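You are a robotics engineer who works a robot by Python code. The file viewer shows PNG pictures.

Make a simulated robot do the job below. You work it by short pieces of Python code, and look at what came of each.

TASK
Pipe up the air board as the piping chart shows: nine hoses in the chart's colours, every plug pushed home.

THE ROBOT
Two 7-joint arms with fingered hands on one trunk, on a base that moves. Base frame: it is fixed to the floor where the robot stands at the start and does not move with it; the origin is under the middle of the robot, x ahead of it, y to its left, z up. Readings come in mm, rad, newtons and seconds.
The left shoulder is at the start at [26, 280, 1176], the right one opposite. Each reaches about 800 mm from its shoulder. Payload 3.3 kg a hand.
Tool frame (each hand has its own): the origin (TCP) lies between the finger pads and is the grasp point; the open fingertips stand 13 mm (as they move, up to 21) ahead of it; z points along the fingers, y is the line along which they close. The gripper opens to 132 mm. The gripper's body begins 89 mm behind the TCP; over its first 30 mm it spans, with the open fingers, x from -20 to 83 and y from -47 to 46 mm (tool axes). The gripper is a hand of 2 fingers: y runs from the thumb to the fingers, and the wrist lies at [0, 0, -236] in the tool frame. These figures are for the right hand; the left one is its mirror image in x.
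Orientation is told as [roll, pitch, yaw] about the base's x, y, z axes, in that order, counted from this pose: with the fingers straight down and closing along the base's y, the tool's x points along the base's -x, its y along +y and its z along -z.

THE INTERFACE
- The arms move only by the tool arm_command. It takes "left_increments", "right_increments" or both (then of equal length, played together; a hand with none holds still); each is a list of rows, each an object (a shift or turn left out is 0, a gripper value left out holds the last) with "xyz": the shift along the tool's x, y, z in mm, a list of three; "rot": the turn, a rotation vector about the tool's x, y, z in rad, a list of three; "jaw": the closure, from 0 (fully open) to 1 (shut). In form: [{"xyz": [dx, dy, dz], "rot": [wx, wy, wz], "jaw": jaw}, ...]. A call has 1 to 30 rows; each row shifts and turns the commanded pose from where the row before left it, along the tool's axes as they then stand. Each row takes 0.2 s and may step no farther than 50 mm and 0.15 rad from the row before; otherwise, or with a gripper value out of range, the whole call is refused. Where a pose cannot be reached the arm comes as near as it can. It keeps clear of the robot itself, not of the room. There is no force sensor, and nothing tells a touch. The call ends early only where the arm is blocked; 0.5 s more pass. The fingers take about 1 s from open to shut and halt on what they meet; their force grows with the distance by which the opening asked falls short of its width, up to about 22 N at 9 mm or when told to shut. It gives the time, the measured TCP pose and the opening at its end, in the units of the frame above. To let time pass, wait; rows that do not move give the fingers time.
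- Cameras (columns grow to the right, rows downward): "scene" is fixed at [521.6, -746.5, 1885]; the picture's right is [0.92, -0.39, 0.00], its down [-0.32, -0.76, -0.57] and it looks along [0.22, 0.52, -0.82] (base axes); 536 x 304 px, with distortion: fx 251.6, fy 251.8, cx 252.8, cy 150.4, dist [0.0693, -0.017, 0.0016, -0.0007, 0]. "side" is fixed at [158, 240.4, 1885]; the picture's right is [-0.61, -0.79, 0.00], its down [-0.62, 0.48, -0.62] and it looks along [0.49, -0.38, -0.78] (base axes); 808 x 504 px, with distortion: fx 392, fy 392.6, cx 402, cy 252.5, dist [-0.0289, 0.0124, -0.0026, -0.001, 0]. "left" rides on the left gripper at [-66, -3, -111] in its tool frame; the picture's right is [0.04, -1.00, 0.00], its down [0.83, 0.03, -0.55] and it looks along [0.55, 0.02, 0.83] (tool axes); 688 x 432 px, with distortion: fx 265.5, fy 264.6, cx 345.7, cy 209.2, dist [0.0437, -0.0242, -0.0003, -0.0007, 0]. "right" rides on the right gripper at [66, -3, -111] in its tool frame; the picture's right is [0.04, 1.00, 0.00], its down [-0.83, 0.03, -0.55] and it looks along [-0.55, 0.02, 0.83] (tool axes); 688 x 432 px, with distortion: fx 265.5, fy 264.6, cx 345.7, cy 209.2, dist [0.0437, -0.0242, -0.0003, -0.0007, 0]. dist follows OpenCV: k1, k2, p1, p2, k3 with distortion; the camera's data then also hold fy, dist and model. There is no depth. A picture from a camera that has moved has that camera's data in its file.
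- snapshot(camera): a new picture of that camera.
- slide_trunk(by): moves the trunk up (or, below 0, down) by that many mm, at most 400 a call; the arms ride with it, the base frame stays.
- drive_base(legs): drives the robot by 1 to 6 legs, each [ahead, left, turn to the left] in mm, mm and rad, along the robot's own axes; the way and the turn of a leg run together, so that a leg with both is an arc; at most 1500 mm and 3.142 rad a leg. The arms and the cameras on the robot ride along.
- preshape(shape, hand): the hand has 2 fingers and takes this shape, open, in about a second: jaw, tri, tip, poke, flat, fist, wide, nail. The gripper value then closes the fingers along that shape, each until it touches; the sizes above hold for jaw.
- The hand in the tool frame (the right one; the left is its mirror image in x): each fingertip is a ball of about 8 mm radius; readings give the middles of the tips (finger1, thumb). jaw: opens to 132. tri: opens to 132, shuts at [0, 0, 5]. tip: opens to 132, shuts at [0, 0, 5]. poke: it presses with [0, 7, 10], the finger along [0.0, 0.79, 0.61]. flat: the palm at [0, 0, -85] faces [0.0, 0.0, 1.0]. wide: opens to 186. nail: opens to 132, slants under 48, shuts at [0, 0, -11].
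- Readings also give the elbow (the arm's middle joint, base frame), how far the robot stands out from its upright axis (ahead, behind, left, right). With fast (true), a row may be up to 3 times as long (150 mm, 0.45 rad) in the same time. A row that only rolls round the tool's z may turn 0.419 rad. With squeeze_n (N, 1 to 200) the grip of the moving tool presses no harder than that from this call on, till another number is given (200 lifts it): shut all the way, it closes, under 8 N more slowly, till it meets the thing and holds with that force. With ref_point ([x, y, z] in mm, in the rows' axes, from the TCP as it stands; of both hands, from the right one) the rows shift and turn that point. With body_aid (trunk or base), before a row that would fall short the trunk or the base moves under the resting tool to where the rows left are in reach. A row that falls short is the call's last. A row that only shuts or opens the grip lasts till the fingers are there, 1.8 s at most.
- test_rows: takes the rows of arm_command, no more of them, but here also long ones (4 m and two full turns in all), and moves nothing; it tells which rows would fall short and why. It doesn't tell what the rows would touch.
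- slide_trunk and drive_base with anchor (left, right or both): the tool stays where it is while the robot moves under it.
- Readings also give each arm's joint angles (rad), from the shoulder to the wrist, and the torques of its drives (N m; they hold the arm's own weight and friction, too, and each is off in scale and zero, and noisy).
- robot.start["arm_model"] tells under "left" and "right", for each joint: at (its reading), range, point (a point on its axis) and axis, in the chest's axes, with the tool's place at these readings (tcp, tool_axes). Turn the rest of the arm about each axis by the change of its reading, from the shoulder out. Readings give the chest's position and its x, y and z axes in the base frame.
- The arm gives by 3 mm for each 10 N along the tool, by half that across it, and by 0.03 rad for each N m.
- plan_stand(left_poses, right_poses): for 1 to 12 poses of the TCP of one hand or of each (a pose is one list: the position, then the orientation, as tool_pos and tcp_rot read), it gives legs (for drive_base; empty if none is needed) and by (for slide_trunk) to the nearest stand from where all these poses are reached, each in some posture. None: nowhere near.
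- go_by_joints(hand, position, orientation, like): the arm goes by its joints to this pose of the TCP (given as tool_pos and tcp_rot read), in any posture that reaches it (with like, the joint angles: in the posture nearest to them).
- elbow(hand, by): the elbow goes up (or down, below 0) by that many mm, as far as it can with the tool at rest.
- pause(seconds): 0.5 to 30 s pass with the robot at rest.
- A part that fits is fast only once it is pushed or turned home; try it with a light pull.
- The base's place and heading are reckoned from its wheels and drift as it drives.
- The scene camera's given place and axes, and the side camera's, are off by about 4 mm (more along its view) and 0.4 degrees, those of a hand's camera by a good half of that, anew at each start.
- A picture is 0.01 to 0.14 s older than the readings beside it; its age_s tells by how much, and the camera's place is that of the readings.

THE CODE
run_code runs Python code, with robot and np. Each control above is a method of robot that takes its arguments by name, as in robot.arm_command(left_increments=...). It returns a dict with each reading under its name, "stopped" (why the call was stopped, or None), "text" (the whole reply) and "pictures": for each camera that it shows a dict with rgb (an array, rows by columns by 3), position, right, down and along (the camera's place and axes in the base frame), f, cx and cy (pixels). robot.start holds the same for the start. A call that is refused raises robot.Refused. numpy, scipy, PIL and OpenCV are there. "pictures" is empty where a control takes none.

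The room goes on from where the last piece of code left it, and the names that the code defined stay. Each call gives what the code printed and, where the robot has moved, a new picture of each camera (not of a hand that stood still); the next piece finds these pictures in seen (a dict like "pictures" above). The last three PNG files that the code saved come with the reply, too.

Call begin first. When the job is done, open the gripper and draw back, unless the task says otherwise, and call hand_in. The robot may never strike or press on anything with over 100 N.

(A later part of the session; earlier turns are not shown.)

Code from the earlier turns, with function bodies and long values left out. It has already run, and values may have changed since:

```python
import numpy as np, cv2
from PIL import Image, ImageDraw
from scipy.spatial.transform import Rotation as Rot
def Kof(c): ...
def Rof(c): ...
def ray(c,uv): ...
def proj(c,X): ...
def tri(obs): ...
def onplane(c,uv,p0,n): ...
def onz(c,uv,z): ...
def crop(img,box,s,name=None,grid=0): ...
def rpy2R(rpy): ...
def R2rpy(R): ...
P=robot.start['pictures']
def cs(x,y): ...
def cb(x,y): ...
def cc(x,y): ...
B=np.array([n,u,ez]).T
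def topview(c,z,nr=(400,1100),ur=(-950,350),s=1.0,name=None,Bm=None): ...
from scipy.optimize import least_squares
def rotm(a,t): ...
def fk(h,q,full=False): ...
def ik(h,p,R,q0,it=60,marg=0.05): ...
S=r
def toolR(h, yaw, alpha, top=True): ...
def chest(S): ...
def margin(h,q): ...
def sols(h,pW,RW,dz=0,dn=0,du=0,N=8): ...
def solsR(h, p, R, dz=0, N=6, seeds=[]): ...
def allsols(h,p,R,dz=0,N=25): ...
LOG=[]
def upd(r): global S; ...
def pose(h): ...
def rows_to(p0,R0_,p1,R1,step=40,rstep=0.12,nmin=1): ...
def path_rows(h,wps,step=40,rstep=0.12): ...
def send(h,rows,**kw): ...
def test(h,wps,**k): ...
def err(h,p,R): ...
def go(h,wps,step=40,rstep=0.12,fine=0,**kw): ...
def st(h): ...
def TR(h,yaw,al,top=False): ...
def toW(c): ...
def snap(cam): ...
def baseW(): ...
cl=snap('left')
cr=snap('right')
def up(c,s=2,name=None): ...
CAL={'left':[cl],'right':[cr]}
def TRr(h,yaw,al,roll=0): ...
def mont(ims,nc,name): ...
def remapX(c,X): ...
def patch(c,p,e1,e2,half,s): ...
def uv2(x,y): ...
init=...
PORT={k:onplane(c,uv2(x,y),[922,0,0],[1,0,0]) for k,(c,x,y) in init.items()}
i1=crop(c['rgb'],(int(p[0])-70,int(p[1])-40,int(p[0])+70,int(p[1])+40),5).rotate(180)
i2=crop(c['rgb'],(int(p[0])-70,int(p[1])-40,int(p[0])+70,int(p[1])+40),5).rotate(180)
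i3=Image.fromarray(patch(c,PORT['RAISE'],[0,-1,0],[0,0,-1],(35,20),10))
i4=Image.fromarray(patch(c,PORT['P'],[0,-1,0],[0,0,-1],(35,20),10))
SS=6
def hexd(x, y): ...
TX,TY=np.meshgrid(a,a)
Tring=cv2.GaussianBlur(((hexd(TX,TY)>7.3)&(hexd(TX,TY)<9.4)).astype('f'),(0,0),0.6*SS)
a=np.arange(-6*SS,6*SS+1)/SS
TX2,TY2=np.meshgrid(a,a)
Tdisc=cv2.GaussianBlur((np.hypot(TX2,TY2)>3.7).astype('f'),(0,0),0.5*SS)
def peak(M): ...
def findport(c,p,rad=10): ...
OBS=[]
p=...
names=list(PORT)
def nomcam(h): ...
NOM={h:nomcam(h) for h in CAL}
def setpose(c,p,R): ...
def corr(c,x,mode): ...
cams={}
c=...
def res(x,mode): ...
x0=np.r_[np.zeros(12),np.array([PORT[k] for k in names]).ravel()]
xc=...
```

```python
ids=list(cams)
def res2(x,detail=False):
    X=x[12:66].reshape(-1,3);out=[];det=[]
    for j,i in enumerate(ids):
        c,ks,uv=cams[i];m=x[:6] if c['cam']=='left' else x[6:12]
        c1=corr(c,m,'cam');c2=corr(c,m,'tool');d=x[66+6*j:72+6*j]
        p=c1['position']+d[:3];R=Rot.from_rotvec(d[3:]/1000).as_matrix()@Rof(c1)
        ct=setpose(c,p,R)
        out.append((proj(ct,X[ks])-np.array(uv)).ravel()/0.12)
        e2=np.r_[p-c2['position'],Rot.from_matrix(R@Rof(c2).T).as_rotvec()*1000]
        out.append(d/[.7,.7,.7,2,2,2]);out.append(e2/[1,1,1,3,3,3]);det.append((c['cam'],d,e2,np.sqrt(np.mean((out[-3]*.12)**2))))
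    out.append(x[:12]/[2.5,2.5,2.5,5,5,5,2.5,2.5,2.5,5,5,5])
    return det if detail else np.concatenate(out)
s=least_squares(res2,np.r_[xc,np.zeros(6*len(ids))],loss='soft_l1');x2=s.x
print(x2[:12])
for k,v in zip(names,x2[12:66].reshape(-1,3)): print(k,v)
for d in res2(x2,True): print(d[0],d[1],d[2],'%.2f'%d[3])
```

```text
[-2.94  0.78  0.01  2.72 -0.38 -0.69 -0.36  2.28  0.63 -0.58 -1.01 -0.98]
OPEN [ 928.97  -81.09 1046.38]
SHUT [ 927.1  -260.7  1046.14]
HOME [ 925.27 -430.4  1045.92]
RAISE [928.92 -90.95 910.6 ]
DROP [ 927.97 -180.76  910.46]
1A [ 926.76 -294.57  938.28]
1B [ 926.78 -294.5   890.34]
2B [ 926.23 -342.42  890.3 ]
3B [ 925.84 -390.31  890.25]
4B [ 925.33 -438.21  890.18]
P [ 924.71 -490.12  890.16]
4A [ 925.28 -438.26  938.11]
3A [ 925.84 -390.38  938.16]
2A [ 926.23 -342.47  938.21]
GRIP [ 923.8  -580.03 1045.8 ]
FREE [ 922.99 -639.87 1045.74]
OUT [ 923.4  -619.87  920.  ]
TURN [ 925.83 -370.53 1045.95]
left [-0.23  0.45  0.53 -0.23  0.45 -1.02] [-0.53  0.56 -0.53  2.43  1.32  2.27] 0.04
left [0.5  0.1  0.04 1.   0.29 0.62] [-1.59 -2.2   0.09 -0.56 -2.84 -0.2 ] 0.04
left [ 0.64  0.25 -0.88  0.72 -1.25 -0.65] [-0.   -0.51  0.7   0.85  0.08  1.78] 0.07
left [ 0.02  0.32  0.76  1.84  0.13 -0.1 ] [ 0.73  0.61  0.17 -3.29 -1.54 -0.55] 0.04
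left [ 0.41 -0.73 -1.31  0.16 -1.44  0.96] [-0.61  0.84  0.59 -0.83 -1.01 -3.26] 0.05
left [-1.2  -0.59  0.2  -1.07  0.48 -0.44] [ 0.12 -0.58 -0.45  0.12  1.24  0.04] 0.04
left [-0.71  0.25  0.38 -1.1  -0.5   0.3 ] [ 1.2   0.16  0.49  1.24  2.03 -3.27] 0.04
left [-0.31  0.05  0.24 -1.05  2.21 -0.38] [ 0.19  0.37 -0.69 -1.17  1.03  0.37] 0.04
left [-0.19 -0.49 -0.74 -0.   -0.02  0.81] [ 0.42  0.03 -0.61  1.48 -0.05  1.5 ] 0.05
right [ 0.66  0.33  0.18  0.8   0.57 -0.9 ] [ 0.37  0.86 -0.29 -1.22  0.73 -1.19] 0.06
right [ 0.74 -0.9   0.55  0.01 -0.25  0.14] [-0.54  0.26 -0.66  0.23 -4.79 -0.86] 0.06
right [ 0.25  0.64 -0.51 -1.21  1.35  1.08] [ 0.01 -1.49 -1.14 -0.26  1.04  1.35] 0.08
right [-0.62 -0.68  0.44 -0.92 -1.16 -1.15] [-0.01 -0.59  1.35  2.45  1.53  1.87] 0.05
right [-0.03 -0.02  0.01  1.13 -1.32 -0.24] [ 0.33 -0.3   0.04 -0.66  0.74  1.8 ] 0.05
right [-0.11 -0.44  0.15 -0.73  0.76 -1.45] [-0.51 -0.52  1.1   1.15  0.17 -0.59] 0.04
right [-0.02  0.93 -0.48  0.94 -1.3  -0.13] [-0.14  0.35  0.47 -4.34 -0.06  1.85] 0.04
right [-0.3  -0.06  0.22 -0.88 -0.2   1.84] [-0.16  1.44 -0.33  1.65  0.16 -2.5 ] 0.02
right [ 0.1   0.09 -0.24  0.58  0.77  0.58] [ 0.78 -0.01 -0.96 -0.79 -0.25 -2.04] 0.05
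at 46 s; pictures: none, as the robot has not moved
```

```python
MOUNT={'left':x2[:6].copy(),'right':x2[6:12].copy()}
Xfit=dict(zip(names,x2[12:66].reshape(-1,3)))
PM={'OPEN':(310,1046),'SHUT':(130,1046),'TURN':(20,1046),'HOME':(-40,1046),'GRIP':(-190,1046),'FREE':(-250,1046),'OUT':(-230,920),'RAISE':(300,910),'DROP':(210,910),'P':(-100,890)}
for i in range(4): PM[f'{i+1}A']=(96-48*i,938);PM[f'{i+1}B']=(96-48*i,890)
PORT={k:np.array([925.,-390+v[0],v[1]]) for k,v in PM.items()}
A_=np.array([PORT[k] for k in names]);B_=np.array([Xfit[k] for k in names])
Rr,_=Rot.align_vectors(B_-B_.mean(0),A_-A_.mean(0));print(Rr.as_rotvec()*1000,B_.mean(0)-A_.mean(0));print(np.abs(Rr.apply(A_-A_.mean(0))-(B_-B_.mean(0))).max(0))
Rz=Rot.from_euler('z',Rr.as_rotvec()[2]).as_matrix();tz=B_.mean(0)-Rz@A_.mean(0)
Bold=B.copy();T0=B@tz;B=B@Rz;th=np.arctan2(B[1,0],B[0,0]);print(th,T0)
lib4=r'''
def pose(h):
    return B.T@(np.array(S[h+'_tool_pos'])-T0),B.T@rpy2R(S[h+'_tcp_rot'])
def toW(c):
    c=dict(c);c['position']=B.T@(np.array(c['position'])-T0)
    for k in ('right','down','along'): c[k]=B.T@np.array(c[k])
    return c
def baseW():
    x,y,hd=S['robot x, y, heading'];return np.r_[(B.T@(np.array([x,y,0])-T0))[:2],hd-th]
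def camT(h):  # true camera pose in the tool frame
    sg=1 if h=='right' else -1
    ps=np.array([66.*sg,-3,-111]);Rs=NOM[h][1];m=MOUNT[h]
    return NOM[h][0]+Rs@m[:3],Rs@Rot.from_rotvec(m[3:]/1000).as_matrix()
def snap(cam):
    r=upd(robot.snapshot(camera=cam));c=toW(r['pictures'][cam]);c['cam']=cam
    if cam in('left','right'):
        c['tp'],c['tR']=pose(cam)
        c1=corr(c,MOUNT[cam],'cam');c2=corr(c,MOUNT[cam],'tool')
        c=setpose(c,.67*c1['position']+.33*c2['position'],Rot.from_matrix([Rof(c1),Rof(c2)]).mean([.8,.2]).as_matrix())
    c['base']=baseW();LOG.append(c);c['id']=len(LOG)-1
    return c
def toolof(c):
    ps,Rs=camT(c['cam']);R=Rof(c)@Rs.T;return c['position']-R@ps,R
USED=set()
def pnp(c,rad=6,sp=1.0,sr=2.0,verbose=True):
    c0=c
    for it in range(2):
        ks=[];uv=[]
        for k,p in PORT.items():
            if k in USED: continue
            f=findport(c,p,rad if it==0 else 3)
            if f and f['sc']>0.72 and f['sc2']>0.85 and np.linalg.norm(f['d2'])<0.8: ks.append(k);uv.append(f['hole'])
        if not ks:
            if verbose: print('pnp: no ports')
            return dict(c0,np=0)
        X=np.array([PORT[k] for k in ks]);uv=np.array(uv)
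        mk=lambda d:setpose(c0,c0['position']+d[:3],Rot.from_rotvec(d[3:]/1000).as_matrix()@Rof(c0))
        s=least_squares(lambda d:np.r_[(proj(mk(d),X)-uv).ravel()/.1,d/np.r_[[sp]*3,[sr]*3]],np.zeros(6),loss='soft_l1')
        c=mk(s.x)
    if verbose: print('pnp',c['cam'],ks,'d',s.x,'rms %.2f'%np.sqrt(np.mean((s.fun[:-6]*.1)**2)))
    c['np']=len(ks);c['d']=s.x
    return c
'''
open('lib4.py','w').write(lib4);exec(lib4)
CAL2={}
for h in CAL:
    CAL2[h]=[]
    for c in CAL[h]:
        c=corr(c,MOUNT[h],'cam');c=setpose(c,Rz.T@(c['position']-tz),Rz.T@Rof(c));CAL2[h].append(pnp(c,verbose=(h=='left')))
print(camT('left'),camT('right'),baseW())
ims=[]
for j in (0,2,6,7,8):
    c=CAL2['left'][j];p=proj(c,[808,-88,858]).round().astype(int);ims.append(crop(c['rgb'],(p[0]-45,p[1]-30,p[0]+45,p[1]+30),7,grid=10))
mont(ims,2,'a.png')
```

```text
[  1.06  -0.64 -10.48] [ 0.96 -0.41  0.17]
[0.09 0.62 0.22]
0.22151923329059003 [ 2.63 10.14  0.17]
pnp left ['OPEN', 'SHUT', 'HOME', 'RAISE', 'DROP', 'P', '1A', '1B', '2B', '3A', '3B', '4A', '4B'] d [-0.83  0.95  0.61 -1.43  0.83 -0.96] rms 0.05
pnp left ['OPEN', 'TURN', 'RAISE', 'DROP', '1A', '1B', '2A', '2B', '3A', '3B', '4B'] d [ 0.19  0.76  0.03 -0.36  1.02  0.39] rms 0.05
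pnp left ['OPEN', 'TURN', 'RAISE', 'DROP', '2A', '2B', '3A', '3B', '4B'] d [ 0.32  0.83 -0.91 -0.55 -0.35 -1.06] rms 0.06
pnp left ['OPEN', 'SHUT', 'TURN', 'RAISE', 'DROP', '1A', '1B', '2A', '2B', '3A', '3B', '4A', '4B'] d [-0.36  0.84  0.73  0.55  0.83 -0.41] rms 0.04
pnp left ['SHUT', 'TURN', 'GRIP', 'OUT', 'RAISE', 'P', '1A', '1B', '2A', '2B', '3A', '3B'] d [-0.01 -0.45 -1.4  -0.97 -1.32  0.81] rms 0.07
pnp left ['SHUT', 'TURN', 'HOME', 'DROP', 'P', '1A', '1B', '2A', '2B', '3A', '3B', '4A', '4B'] d [-1.61 -0.21  0.36 -2.37  0.85 -0.43] rms 0.03
pnp left ['OPEN', 'SHUT', 'TURN', 'HOME', 'RAISE', 'DROP', 'P', '1A', '1B', '2A', '2B', '3A', '3B', '4A', '4B'] d [-1.18  0.66  0.49 -2.31  0.18  0.23] rms 0.04
pnp left ['OPEN', 'SHUT', 'HOME', 'RAISE', 'DROP', 'P', '1A', '3B', '4A', '4B'] d [-0.79  0.63  0.12 -2.43  2.49 -0.53] rms 0.05
pnp left ['OPEN', 'SHUT', 'TURN', 'RAISE', 'DROP', '1A', '1B', '2A', '2B'] d [-0.86  0.06 -1.02 -1.25 -0.4   1.56] rms 0.05
(array([ -65.32,    0.  , -111.15]), array([[ 0.04,  0.83,  0.55],
       [-1.  ,  0.03,  0.02],
       [ 0.  , -0.55,  0.83]])) (array([  64.35,   -2.62, -111.43]), array([[ 0.04, -0.83, -0.55],
       [ 1.  ,  0.04,  0.02],
       [ 0.  , -0.55,  0.83]])) [ 214.31 -387.29    0.01]
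at 46 s; pictures: a.png
```

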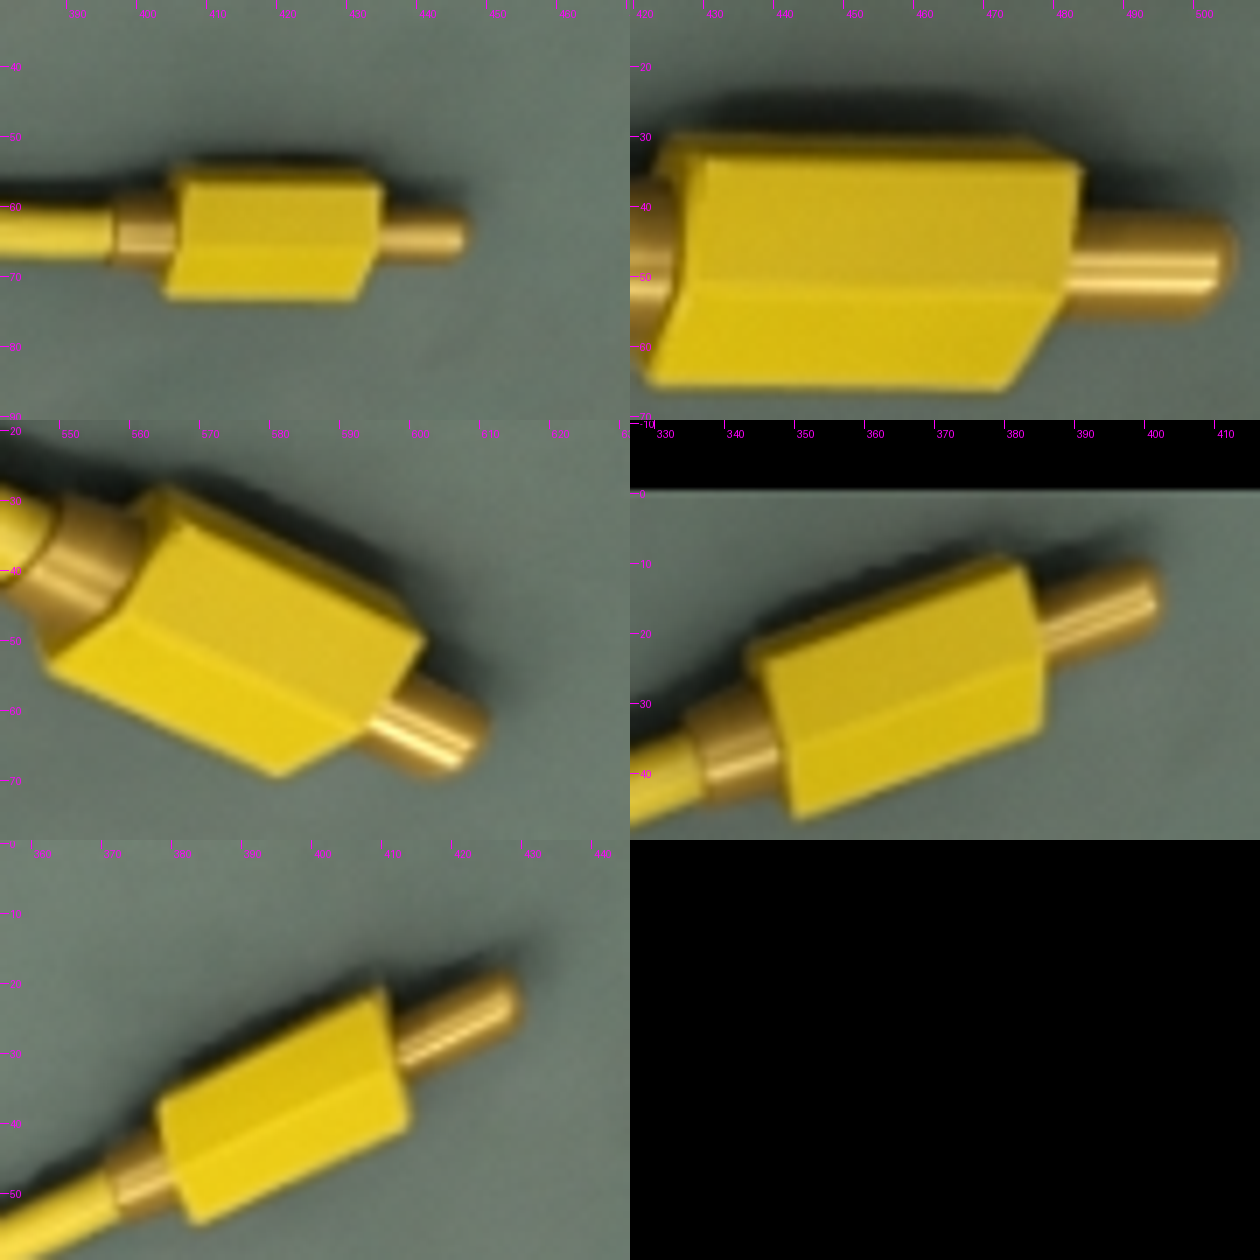

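```python
lib5=r'''
from scipy.ndimage import map_coordinates
SH=dict(Rh=9.2,Lh=13.5,rs=3.5,Ls=14.,rf=5.,Lf=9.)
def plugR(yaw,pitch,roll): return Rot.from_euler('ZYX',[yaw,-pitch,roll]).as_matrix()
def hit_hex(o,P_,sh):
    # does the segment from P_ (N,3) to o pass through the hex body (slightly shrunk)?
    d=o-P_;t0=np.zeros(len(P_))+1e-4;t1=np.ones(len(P_));ap=sh['Rh']*.866-.15
    pl=[(np.array([0,np.cos(a),np.sin(a)]),ap) for a in np.radians(np.arange(30,360,60))]+[(np.array([1.,0,0]),sh['Lh']-.15),(np.array([-1.,0,0]),sh['Lh']-.15)]
    for nn,dd in pl:
        den=d@nn;num=dd-P_@nn;t=num/np.where(np.abs(den)<1e-9,1e-9,den)
        t1=np.where(den>0,np.minimum(t1,t),t1);t0=np.where(den<=0,np.maximum(t0,t),t0)
    return t0<t1
def hit_cyl(o,P_,x0,x1,r):
    d=o-P_;d=d/np.linalg.norm(d,axis=1)[:,None];ts=np.arange(1.5,90,1.);Q=P_[:,None]+d[:,None]*ts[None,:,None]
    return ((Q[...,0]>x0)&(Q[...,0]<x1)&(np.hypot(Q[...,1],Q[...,2])<r)).any(1)
def plugpts(o,sh):
    # o: camera in the plug frame. gives points, tangents, kind
    Rh,Lh,rs,Ls,rf,Lf=[sh[k] for k in('Rh','Lh','rs','Ls','rf','Lf')]
    an=np.radians(np.arange(0,420,60));V=np.c_[np.zeros(7),Rh*np.cos(an),Rh*np.sin(an)];ex=np.array([1.,0,0])
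    P_=[];T=[];K=[]
    for i in range(6):
        for t in np.linspace(-.85,.85,9): P_.append(V[i]+ex*Lh*t);T.append(ex);K.append(0)
        for sg in(-1,1):
            for t in(.2,.4,.6,.8): P_.append(V[i]*(1-t)+V[i+1]*t+ex*Lh*sg);T.append((V[i+1]-V[i])/Rh);K.append(1)
    ro=np.hypot(o[1],o[2]);a0=np.arctan2(o[2],o[1])
    for r_,xs,k in((rs,np.linspace(Lh+1.5,Lh+Ls-rs,5),2),(rf,np.linspace(-Lh-Lf+1.5,-Lh-1.5,4),3)):
        da=np.arccos(min(1,r_/ro))
        for sg in(-1,1):
            for x in xs: P_.append([x,r_*np.cos(a0+sg*da),r_*np.sin(a0+sg*da)]);T.append(ex);K.append(k)
    cs_=np.array([Lh+Ls-rs,0,0]);v=o-cs_;v/=np.linalg.norm(v);e1=ex-v*v[0];e1/=np.linalg.norm(e1);e2=np.cross(v,e1)
    for a in np.radians(np.arange(-75,76,15)): P_.append(cs_+rs*(e1*np.cos(a)+e2*np.sin(a)));T.append(-e1*np.sin(a)+e2*np.cos(a));K.append(4)
    for a in np.radians(np.arange(-60,61,20)):
        P_.append([-Lh-Lf,rf*np.cos(a0+a),rf*np.sin(a0+a)]);T.append([0,-np.sin(a0+a),np.cos(a0+a)]);K.append(5)
    return np.array(P_,float),np.array(T,float),np.array(K)
def plugvis(o,sh,P_,K):
    vis=~hit_hex(o,P_,sh)
    vis&=~(hit_cyl(o,P_,-sh['Lh']-sh['Lf'],-sh['Lh'],sh['rf']+.6)&(K!=3)&(K!=5))
    vis&=~(hit_cyl(o,P_,sh['Lh'],sh['Lh']+sh['Ls'],sh['rs']+.6)&(K!=2)&(K!=4))
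    return vis
def edges(c,p,R,sh,rng_,mask=None):
    o=R.T@(c['position']-p);P_,T,K=plugpts(o,sh);vis=plugvis(o,sh,P_,K)
    uv=proj(c,p+P_@R.T);t=proj(c,p+(P_+.1*T)@R.T)-uv;t/=np.linalg.norm(t,axis=1)[:,None]+1e-9;nr=np.c_[-t[:,1],t[:,0]]
    H,W_=c['rgb'].shape[:2];vis&=(uv[:,0]>3)&(uv[:,0]<W_-4)&(uv[:,1]>3)&(uv[:,1]<H-4)
    if mask is not None: vis&=mask(c,uv,K)
    if 'sm' not in c: c['sm']=cv2.GaussianBlur(c['rgb'].astype('f'),(0,0),0.5)
    s=np.arange(-rng_-.5,rng_+.51,.25);Q=uv[:,None,None]+nr[:,None,None]*s[None,:,None,None]+t[:,None,None]*np.array([-.7,0,.7])[None,None,:,None]
    I=np.stack([map_coordinates(c['sm'][...,k],[Q[...,1],Q[...,0]],order=1,mode='nearest').mean(2) for k in range(3)],-1)
    G=np.linalg.norm(I[:,4:]-I[:,:-4],axis=-1);s2=s[2:-2]
    ismax=np.zeros_like(G,bool);ismax[:,1:-1]=(G[:,1:-1]>=G[:,:-2])&(G[:,1:-1]>=G[:,2:])
    sc=np.where(ismax,G*np.exp(-.5*(s2/(rng_*.7))**2),0);j=np.clip(sc.argmax(1),1,len(s2)-2);ii=np.arange(len(j))
    g=G[ii,j];ok=vis&(sc.max(1)>0)&(g>5)
    den=G[ii,j-1]-2*g+G[ii,j+1];off=s2[j]+.25*np.clip(.5*(G[ii,j-1]-G[ii,j+1])/np.where(den<-1e-6,den,-1e-6),-1,1)
    return dict(idx=np.where(ok)[0],q=(uv+nr*off[:,None])[ok],n=nr[ok],w=np.clip(g[ok]/25,.3,1),uv=uv[vis],K=K[ok])
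def fitplug(cs,p,R,sh=None,free=(),prior=(5,5,5,.3,.3,.5),rngs=(5,3,2,1.5,1.2),mask=None):
    sh=dict(SH if sh is None else sh);p=np.array(p,float);p0=p.copy();R0_=R.copy();x=np.r_[np.zeros(6),[sh[k] for k in free]]
    def un(x):
        s_=dict(sh);s_.update(zip(free,x[6:]));return p0+R0_@x[:3],R0_@Rot.from_rotvec(x[3:6]).as_matrix(),s_
    pr=np.array(prior,float)[[0,1,2,5,4,3]]   # prior: along, side, up, yaw, pitch, roll
    for rg in rngs:
        p,R,s_=un(x);E=[edges(c,p,R,s_,rg,mask) for c in cs]
        def f(x):
            p,R,s_=un(x);o=[]
            for c,e in zip(cs,E):
                if not len(e['idx']): continue
                P_=plugpts(R.T@(c['position']-p),s_)[0][e['idx']]
                o.append(((proj(c,p+P_@R.T)-e['q'])*e['n']).sum(1)*e['w']/max(.25,rg*.15))
            return np.r_[np.concatenate(o),x[:6]/pr]
        s=least_squares(f,x,loss='cauchy',x_scale=np.r_[1,1,1,.05,.05,.1,np.ones(len(free))],max_nfev=25);x=s.x
    p,R,s_=un(x);r=s.fun[:-6]*.25
    try: sd=np.sqrt(np.diag(np.linalg.inv(s.jac.T@s.jac)))
    except: sd=np.zeros(len(x))
    return dict(p=p,R=R,sh=s_,E=E,med=float(np.median(np.abs(r))),inl=int((np.abs(r)<.4).sum()),N=len(r),sd=sd,cost=s.cost)
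def showplug(c,p,R,sh=None,half=(55,40),s=6,E=None,extra=(),flip=True,ctr=None):
    sh=SH if sh is None else sh
    m=proj(c,p if ctr is None else ctr).round().astype(int);box=(m[0]-half[0],m[1]-half[1],m[0]+half[0],m[1]+half[1])
    im=crop(c['rgb'],box,s);d=ImageDraw.Draw(im);o=R.T@(c['position']-p);P_,T,K=plugpts(o,sh);vis=plugvis(o,sh,P_,K)
    f=lambda uv:(np.array(uv)+.5-box[:2])*s
    for q in f(proj(c,p+P_[vis]@R.T)): d.ellipse([q[0]-1.5,q[1]-1.5,q[0]+1.5,q[1]+1.5],fill=(255,0,255))
    for X in extra:
        q=f(proj(c,X));d.line([q[0]-6,q[1],q[0]+6,q[1]],fill=(0,255,255));d.line([q[0],q[1]-6,q[0],q[1]+6],fill=(0,255,255))
    return im.rotate(180) if flip else im
def ang(R):
    a=Rot.from_matrix(R).as_euler('ZYX',degrees=True);a[1]*=-1;a[2]=(a[2]+30)%60-30;return a
'''
open('lib5.py','w').write(lib5);exec(lib5)
cs_=[CAL2['left'][j] for j in (0,2,6,7,8)]
X,e=tri([(cs_[0],(410,65.3)),(cs_[1],(454,52)),(cs_[4],(396,38))]);print(X,e)
F=fitplug(cs_,X-[0,0,0]+np.array([4.6,0,-8]),plugR(np.radians(86),0,0),free=('Rh','Lh','Ls','rs','rf','Lf'),rngs=(5,4,3,2,1.5,1.2,1.2))
print(F['p'],ang(F['R']),F['sh'],F['med'],F['inl'],F['N'])
mont([showplug(c,F['p'],F['R'],F['sh']) for c in cs_[1:]],2,'a.png')
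```

```text
[813.01 -95.69 857.92] [6.298058201336128, 8.927449870162183, 2.6304342723344543]
[812.59 -93.85 857.08] [85.42  0.25 -0.48] {'Rh': np.float64(7.992806336412764), 'Lh': np.float64(13.35836807590012), 'rs': np.float64(1.3187402869976512), 'Ls': np.float64(11.714130952887736), 'rf': np.float64(2.4371818430274472), 'Lf': np.float64(7.905721112771849)} 0.202382952372352 318 406
at 46 s; pictures: a.png
```

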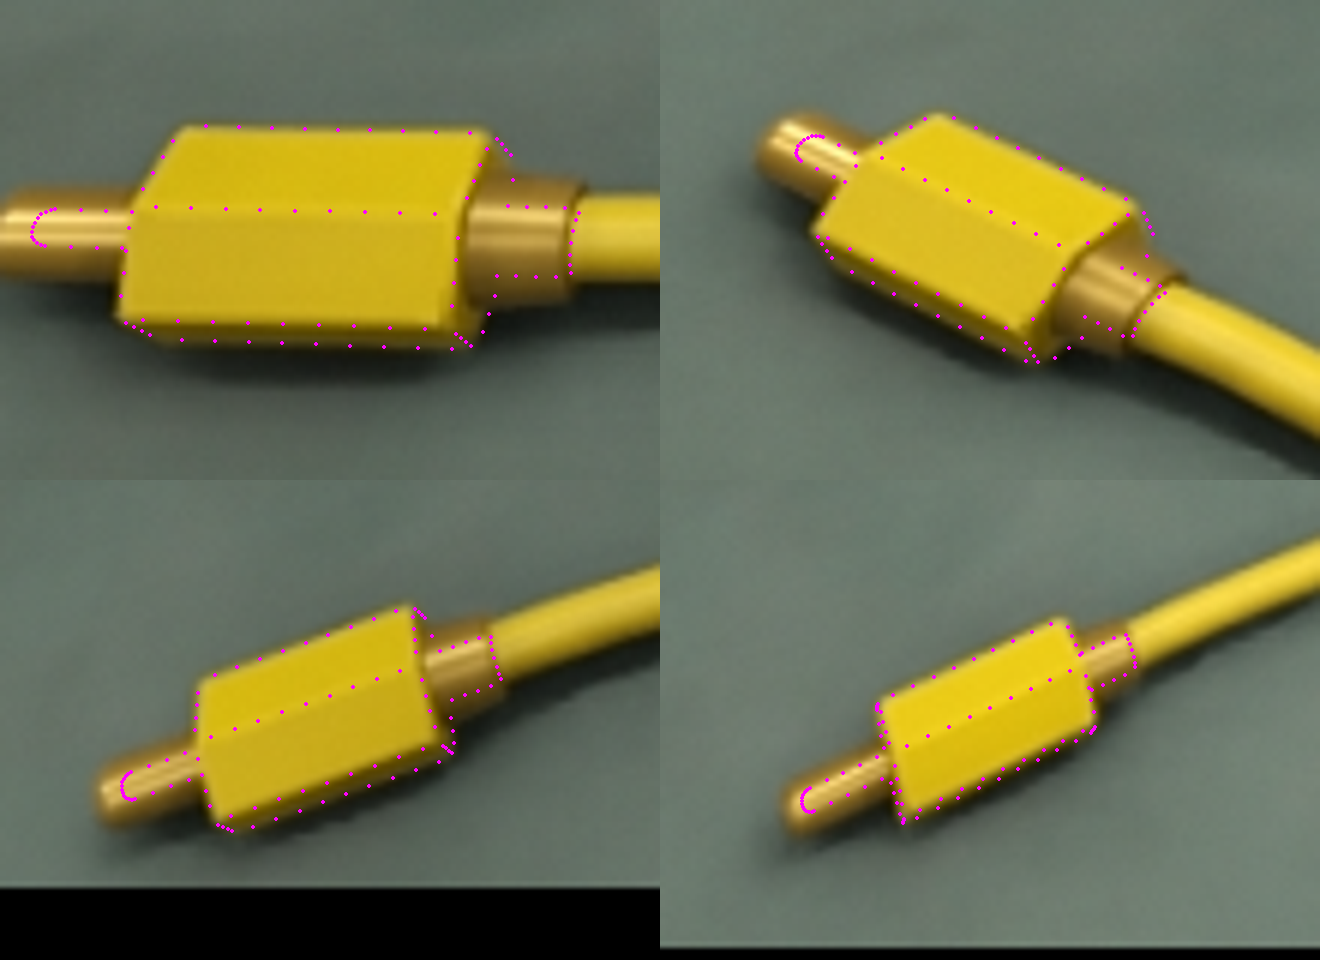

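```python
ims=[]
for c in cs_[1:3]:
    ax=F['R'][:,0];v=c['position']-F['p'];e2=np.cross(ax,v);e2/=np.linalg.norm(e2)
    im=Image.fromarray(patch(c,F['p'],ax,e2,(32,12),20));d=ImageDraw.Draw(im)
    for x in range(-32,33,2): d.line([(x+32)*20,0,(x+32)*20,12],fill=(255,0,255));d.text(((x+32)*20+2,12),str(x),fill=(255,255,255))
    for y in range(-12,13,1): d.line([0,(y+12)*20,10,(y+12)*20],fill=(255,0,255));d.text((12,(y+12)*20-4),str(y),fill=(255,255,255))
    ims.append(im)
mont(ims,1,'a.png')
```

```text
at 46 s; pictures: a.png
```

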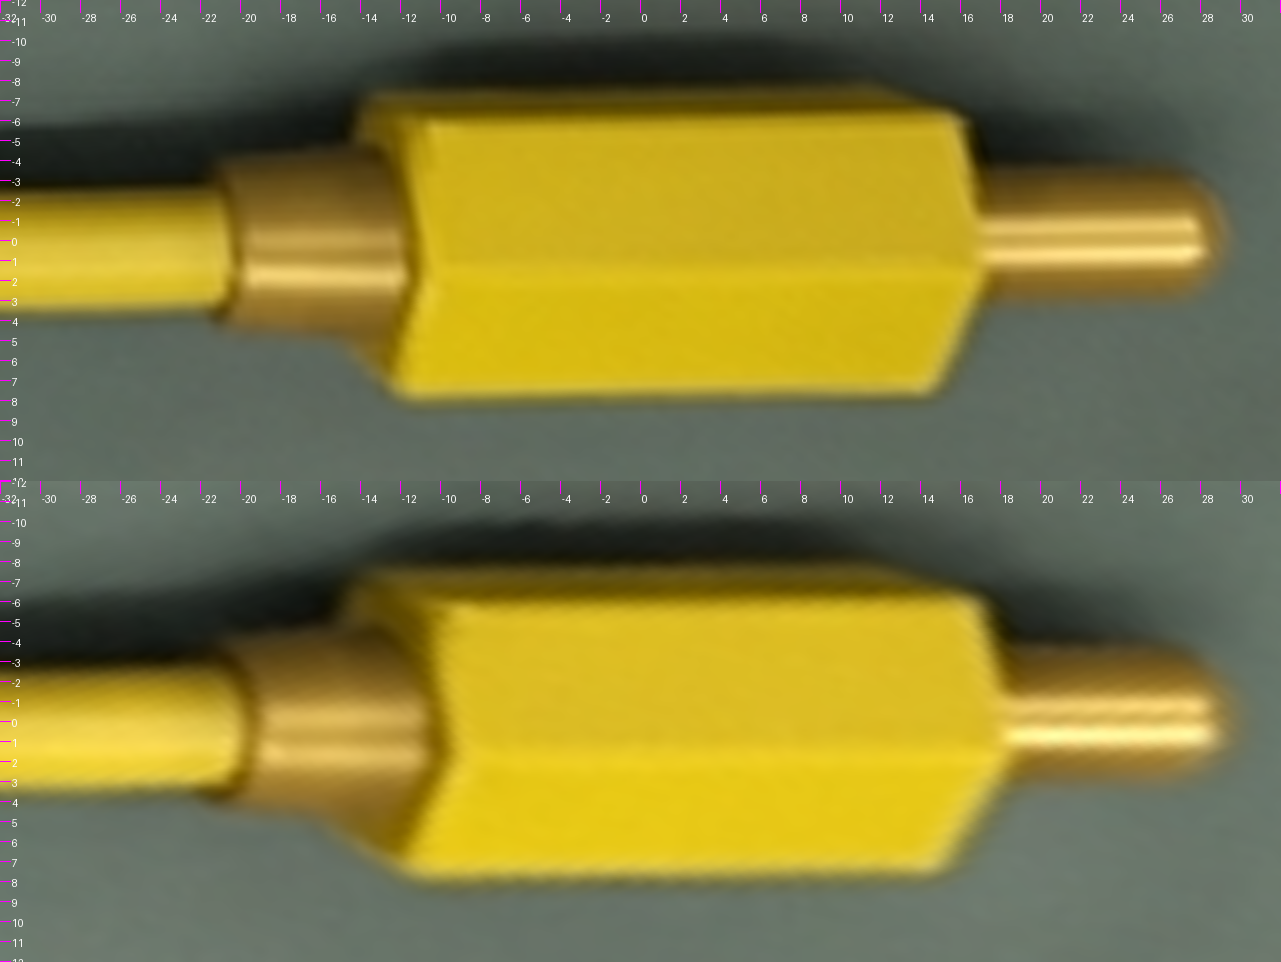

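```python
lib5=lib5.replace("SH=dict(Rh=9.2,Lh=13.5,rs=3.5,Ls=14.,rf=5.,Lf=9.)","SH=dict(Rh=8.05,Lh=13.2,rs=3.25,Ls=15.8,rf=4.4,Lf=8.)")
lib5=lib5.replace("G=np.linalg.norm(I[:,4:]-I[:,:-4],axis=-1);s2","G=np.linalg.norm(I[:,4:]-I[:,:-4],axis=-1);Cq=80*(I[...,0]-I[...,2])/(I[...,0]+I[...,2]+30);G=np.where(((K>=2)&(K<=4))[:,None],2*np.abs(Cq[:,4:]-Cq[:,:-4]),G);s2")
open('lib5.py','w').write(lib5);exec(lib5)
F=fitplug(cs_,F['p'],F['R']);print(F['p'],ang(F['R']),F['med'],F['inl'],F['N'])
wr=[((600,-470,1000),TR('right',90,10))];wl=[((600,-330,1010),TR('left',-90,50))]
print(test('right',wr)['text']);print(test('left',wl)['text'])
go('right',wr);go('left',wl);st('right');st('left')
ims=[]
for shp in('jaw','tip','nail'):
    upd(robot.preshape(shape=shp,hand='right'))
    send('right',[{'jaw':0.89}]);print(shp,S['right_gripper_width'],S['right_fingertips'])
    c=snap('left');c2=snap('right');m=proj(c,pose('right')[0]+[0,0,40]).astype(int)
    ims+=[crop(c['rgb'],(m[0]-80,m[1]-70,m[0]+80,m[1]+70),3).rotate(180),crop(c2['rgb'],(186,130,506,410),1.5).rotate(180)]
mont(ims[0::2]+ims[1::2],3,'a.png')
```

```text
[812.52 -94.07 857.12] [85.79 -0.28 -0.51] 0.2340518971388901 327 431
every row is in reach
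right fingertips at the last pose, as now bent (base frame): [[620.0, -332.0, 994.0], [764.0, -300.0, 993.0]]
every row is in reach
left fingertips at the last pose, as now bent (base frame): [[590.0, -200.0, 1007.0], [736.0, -167.0, 1006.0]]
right p [ 602.1 -470.4  999.3] yaw 90.5 alpha 9.7 roll 0.1 w 131.7 q [ 2.24  0.2  -2.02  1.72 -0.97  0.58  0.05] elb [ 487. -690. 1342.]
left p [ 597.8 -329.5 1010.4] yaw -90.2 alpha 49.7 roll 0.2 w 131.9 q [ 1.98  0.7  -2.    1.95 -0.41  0.42 -0.08] elb [ 465.   71. 1254.]
jaw 13.2 [[-0.2, 12.9, 5.7], [0.0, -14.2, 4.3]]
tip 14.1 [[0.7, 15.1, 5.2], [0.0, -15.7, 4.9]]
nail 15.2 [[0.2, 14.9, -11.4], [0.3, -15.4, -11.1]]
at 62 s; pictures: scene, right, left, side, a.png
```

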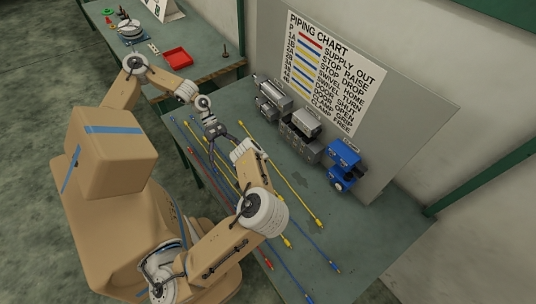

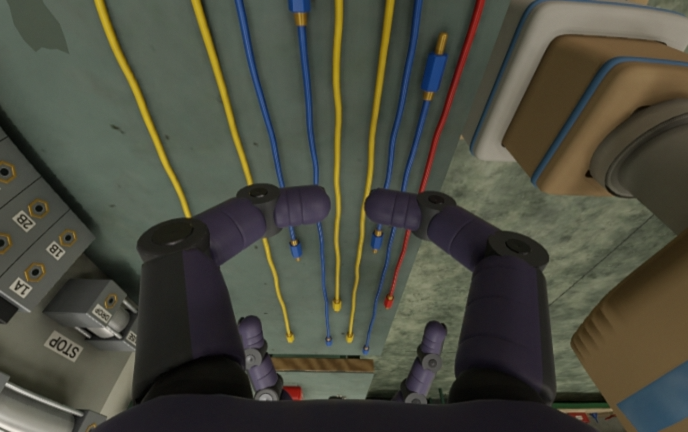

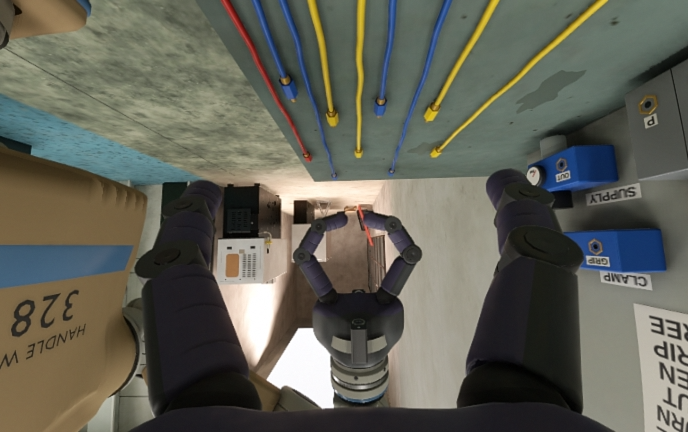

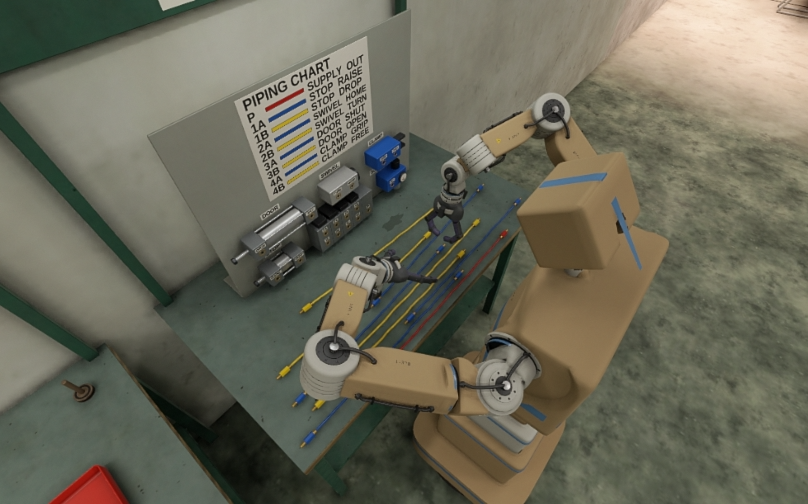

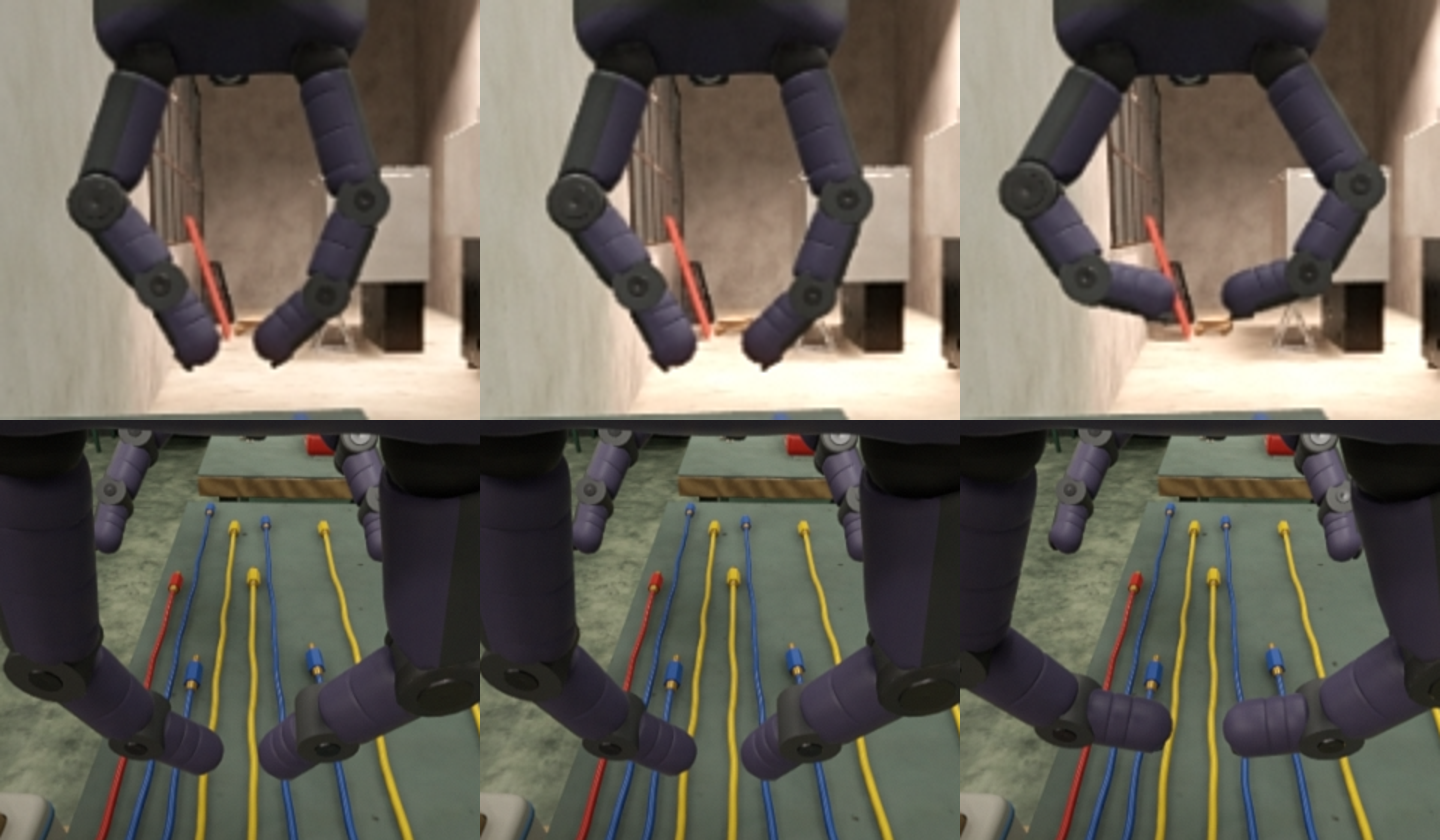

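```python
for nm,a_,b_ in[('s1',(147,237),(440,97)),('s2',(128,227),(438,122)),('s3',(107,212),(438,155))]:
    # front right corner seen by scene; front edge seen by the left camera
    d=ray(P['scene'],a_);l1=ray(P['left'],(360,b_[1]));l2=ray(P['left'],(425,b_[1]));nn=np.cross(l1,l2)
    print(nm,onplane(P['scene'],a_,P['left']['position'],nn))
upd(robot.preshape(shape='jaw',hand='right'))
LAB={};ims=[]
allc=CAL2['left']+CAL2['right']
for k,p in PORT.items():
    best=None
    for c in allc:
        f=findport(c,p,3)
        if not f or f['sc']<0.75: continue
        pl=p+[0,0,18];hw=(16 if len(k)>3 else 11 if len(k)==3 else 10,7)
        im=patch(c,pl,[0,-1,0],[0,0,-1],hw,SS)
        uv=proj(c,pl);
        if not(20<uv[0]<668 and 15<uv[1]<385): continue
        g=im.mean(2);a1=proj(c,pl+[0,1,0])-uv;a2=proj(c,pl+[0,0,1])-uv
        v=(pl-c['position']);v/=np.linalg.norm(v)
        w=g.shape[1]//5
        if min(np.percentile(g[:,:w],90),np.percentile(g[:,-w:],90))<70: continue
        sc=min(np.linalg.norm(a1),np.linalg.norm(a2))*v[0]
        if best is None or sc>best[0]: best=(sc,im,pl,hw)
    LAB[k]=dict(im=best[1].mean(2).astype('f'),p=best[2],hw=best[3]);ims.append(Image.fromarray(best[1]))
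mont(ims,6,'a.png')
```

```text
s1 [ 165.86 -179.7   536.67]
s2 [ 171.72 -219.99  807.73]
s3 [ 513.96 -735.14 1865.58]
at 63 s; pictures: scene, right, side, a.png
```

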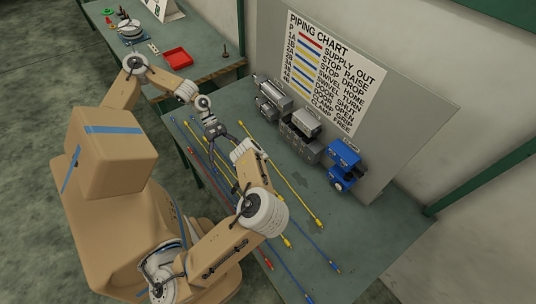

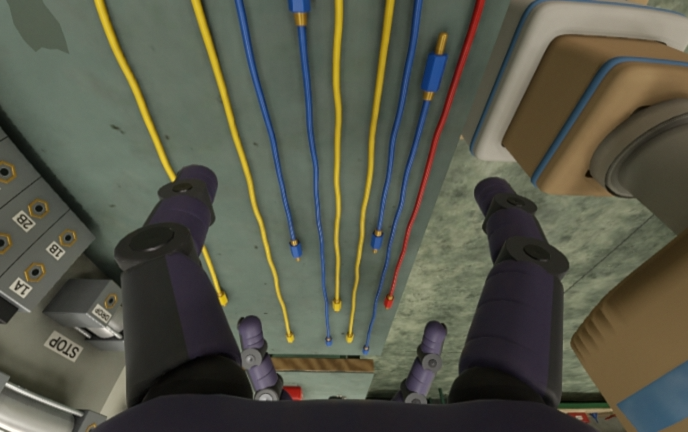

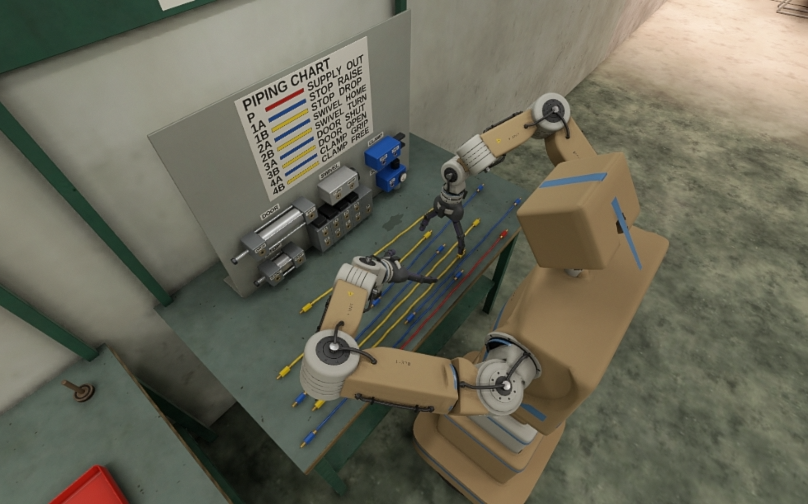

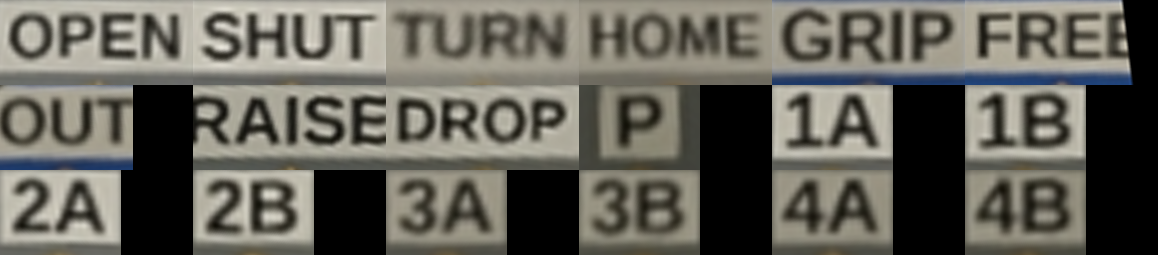

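```python
LAB={}
for k,p in PORT.items():
    best=None
    for c in allc:
        f=findport(c,p,3)
        if not f or f['sc']<0.75: continue
        pl=p+[0,0,18];hw=(16 if len(k)>3 else 11 if len(k)==3 else 10,7)
        im=patch(c,pl,[0,-1,0],[0,0,-1],hw,SS);uv=proj(c,pl)
        if not(50<uv[0]<638 and 15<uv[1]<385): continue
        g=im.mean(2);a1=proj(c,pl+[0,1,0])-uv;a2=proj(c,pl+[0,0,1])-uv
        v=(pl-c['position']);v/=np.linalg.norm(v);w=g.shape[1]//5
        if min(np.percentile(g[:,:w],90),np.percentile(g[:,-w:],90))<70: continue
        sc=min(np.linalg.norm(a1),np.linalg.norm(a2))*v[0]
        if best is None or sc>best[0]: best=(sc,im,pl,hw)
    LAB[k]=dict(im=cv2.GaussianBlur(best[1].mean(2).astype('f'),(0,0),2),p=best[2],hw=best[3])
def findlab(c,k,rad=3):
    L=LAB[k];p=L['p'];uv=proj(c,p)
    if not(12<uv[0]<676 and 8<uv[1]<424) or (p-c['position'])@c['along']<30: return None
    im=patch(c,p,[0,-1,0],[0,0,-1],(L['hw'][0]+rad,L['hw'][1]+rad),SS).mean(2).astype('f')
    d,sc=peak(cv2.matchTemplate(im,L['im'],cv2.TM_CCOEFF_NORMED))
    if d is None: return None
    return dict(uv=proj(c,p+[0,-d[0],-d[1]]),sc=sc)
for k in LAB:
    o=[(c,f['uv']) for c in allc for f in [findlab(c,k)] if f and f['sc']>0.85]
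    X,e=tri(o);print(k,len(o),X-LAB[k]['p'],'%.2f'%max(e));LAB[k]['X']=X
lib6=r'''
def pnp(c,rad=6,sp=1.0,sr=2.0,verbose=True):
    c0=c
    for it in range(2):
        ks=[];uv=[];X=[];rr=rad if it==0 else 3
        for k,p in PORT.items():
            if k not in USED:
                f=findport(c,p,rr)
                if f and f['sc']>0.72 and f['sc2']>0.85 and np.linalg.norm(f['d2'])<0.8: ks.append(k);uv.append(f['hole']);X.append(p)
            f=findlab(c,k,rr)
            if f and f['sc']>0.86: ks.append(k.lower());uv.append(f['uv']);X.append(LAB[k]['X'])
        if not ks:
            if verbose: print('pnp: no ports')
            return dict(c0,np=0,d=np.zeros(6))
        X=np.array(X);uv=np.array(uv)
        mk=lambda d:setpose(c0,c0['position']+d[:3],Rot.from_rotvec(d[3:]/1000).as_matrix()@Rof(c0))
        s=least_squares(lambda d:np.r_[(proj(mk(d),X)-uv).ravel()/.1,d/np.r_[[sp]*3,[sr]*3]],np.zeros(6))
        s=least_squares(lambda d:np.r_[(proj(mk(d),X)-uv).ravel()/.1,d/np.r_[[sp]*3,[sr]*3]],s.x,loss='soft_l1')
        c=mk(s.x)
    if verbose: print('pnp',c['cam'],len(ks),'d',s.x.round(1),'rms %.2f'%np.sqrt(np.mean((s.fun[:-6]*.1)**2)))
    c['np']=len(ks);c['d']=s.x;c['ks']=ks;c['raw']=(c0['position'],Rof(c0))
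    return c
def reloc(c,rad=14,gain=1.):
    # re-tie the board frame to the odometry from one hand picture
    global B,T0,th
    c1=pnp(c,rad,8,12)
    if c1['np']<5: print('reloc: too few');return c1
    d=c1['d'];Rz=Rot.from_euler('z',d[5]/1000*gain).as_matrix()
    piv=np.mean([PORT[k.upper()] for k in c1['ks']],0)
    Rd=Rof(c1)@Rof(c).T;piv_old=c['position']+Rd.T@(piv-c1['position'])
    mid=.5*(piv+c1['position']);mid_old=c['position']+Rd.T@(mid-c1['position'])
    t=mid-Rz@mid_old;t[2]=0   # new = Rz old + t
    B=B@Rz.T;T0=T0-B@t;th=np.arctan2(B[1,0],B[0,0])
    return c1
def drive(n_=None,u_=None,hd=0.,**kw):
    b=baseW();d=np.array([0 if n_ is None else n_-b[0],0 if u_ is None else u_-b[1]])
    c_,s_=np.cos(b[2]),np.sin(b[2]);dt=hd-b[2]
    r=upd(robot.drive_base(legs=[[float(c_*d[0]+s_*d[1]),float(-s_*d[0]+c_*d[1]),float(dt if abs(dt)>.004 else 0)]],**kw));print('base',baseW().round(3));return r
def jaw(h,w,**kw):
    return send(h,[{'jaw':float(np.clip(1-w/132,0,1))}],**kw)
'''
open('lib6.py','w').write(lib6);exec(lib6)
go('right',[((640,-640,1040),TR('right',20,40))]);go('left',[((640,-140,1040),TR('left',-20,40))])
drive(252,-387)
r=upd(robot.slide_trunk(by=-70));print(r['text'])
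c=reloc(snap('left'));c=pnp(snap('right'));st('left');st('right');print(baseW())
```

```text
OPEN 4 [-0.04 -0.02 -0.04] 0.04
SHUT 7 [-0.08 -0.03  0.01] 0.05
TURN 6 [-0.02 -0.02  0.03] 0.06
HOME 7 [ 0.01  0.03 -0.04] 0.11
GRIP 6 [-0.18 -0.04 -0.01] 0.10
FREE 6 [-0.08  0.03  0.01] 0.07
OUT 9 [-0.13  0.07 -0.01] 0.14
RAISE 8 [-0.19 -0.04 -0.01] 0.15
DROP 9 [-0.05  0.02 -0.05] 0.10
P 12 [-0.09 -0.02  0.05] 0.07
1A 13 [-0.02 -0.01 -0.06] 0.08
1B 13 [-0.05  0.   -0.04] 0.15
2A 11 [-0.06  0.02 -0.02] 0.09
2B 14 [-0.06  0.02 -0.01] 0.10
3A 12 [-0.06 -0.03 -0.01] 0.08
3B 14 [-0.07 -0.02  0.03] 0.06
4A 12 [-0.07 -0.   -0.08] 0.09
4B 13 [-0.09 -0.01 -0.01] 0.08
base [ 249.11 -389.8     0.  ]
time_s: 71.3
left_tool_pos: [694.5, 23.7, 972.3]
left_tcp_rot: [0.007, 0.702, 3.012]
left_gripper_width: 131.9
left_shape: jaw
left_fingertips: [[0.3, 74.1, 5.5], [0.4, -74.1, 5.4]]
left_joint angles: [1.878, 0.995, -1.286, 2.402, -1.457, -0.159, 1.07]
left_joint torques: [8.35, -2.35, 3.09, -2.12, 0.71, -0.56, 0.0]
left_elbow: [420.5, 231.6, 1158.2]
right_tool_pos: [799.4, -467.9, 970.3]
right_tcp_rot: [0.008, -0.7, 0.564]
right_gripper_width: 131.9
right_shape: jaw
right_fingertips: [[-0.6, 74.1, 5.1], [-0.4, -75.3, 5.2]]
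right_joint angles: [1.895, 1.004, -1.304, 2.433, -1.457, -0.159, 1.105]
right_joint torques: [10.13, -2.11, 5.04, -2.32, 0.4, -0.68, -0.06]
right_elbow: [642.1, -767.7, 1160.8]
trunk travel left (down, up): [-388.0, 372.0]
robot x, y, heading: [331.2, -315.4, 0.222]
stands out: [471.0, 312.0, 575.0, 576.0]
chest position: [347.4, -310.3, 1106.2]
chest axes: [[0.9738, 0.2193, -0.0604], [-0.2197, 0.9756, 0.0], [0.0589, 0.0133, 0.9982]]
pnp left 23 d [ 0.4 -0.1 -0.2 -2.4 -0.3 -2.3] rms 0.05
pnp right 16 d [ 0.1 -0.4  0.1 -0.4  0.1  1.4] rms 0.05
left p [ 678.2 -139.3  972.1] yaw -20.9 alpha 40.2 roll 0.3 w 131.9 q [ 1.88  0.99 -1.29  2.4  -1.46 -0.16  1.07] elb [ 461.  132. 1158.]
right p [ 671.4 -641.9  970.1] yaw 20.2 alpha 40.1 roll 0.4 w 131.9 q [ 1.9   1.   -1.3   2.43 -1.46 -0.16  1.1 ] elb [ 456. -891. 1161.]
[ 248.71 -389.27   -0.  ]
at 71 s; pictures: scene, right, left, side
```

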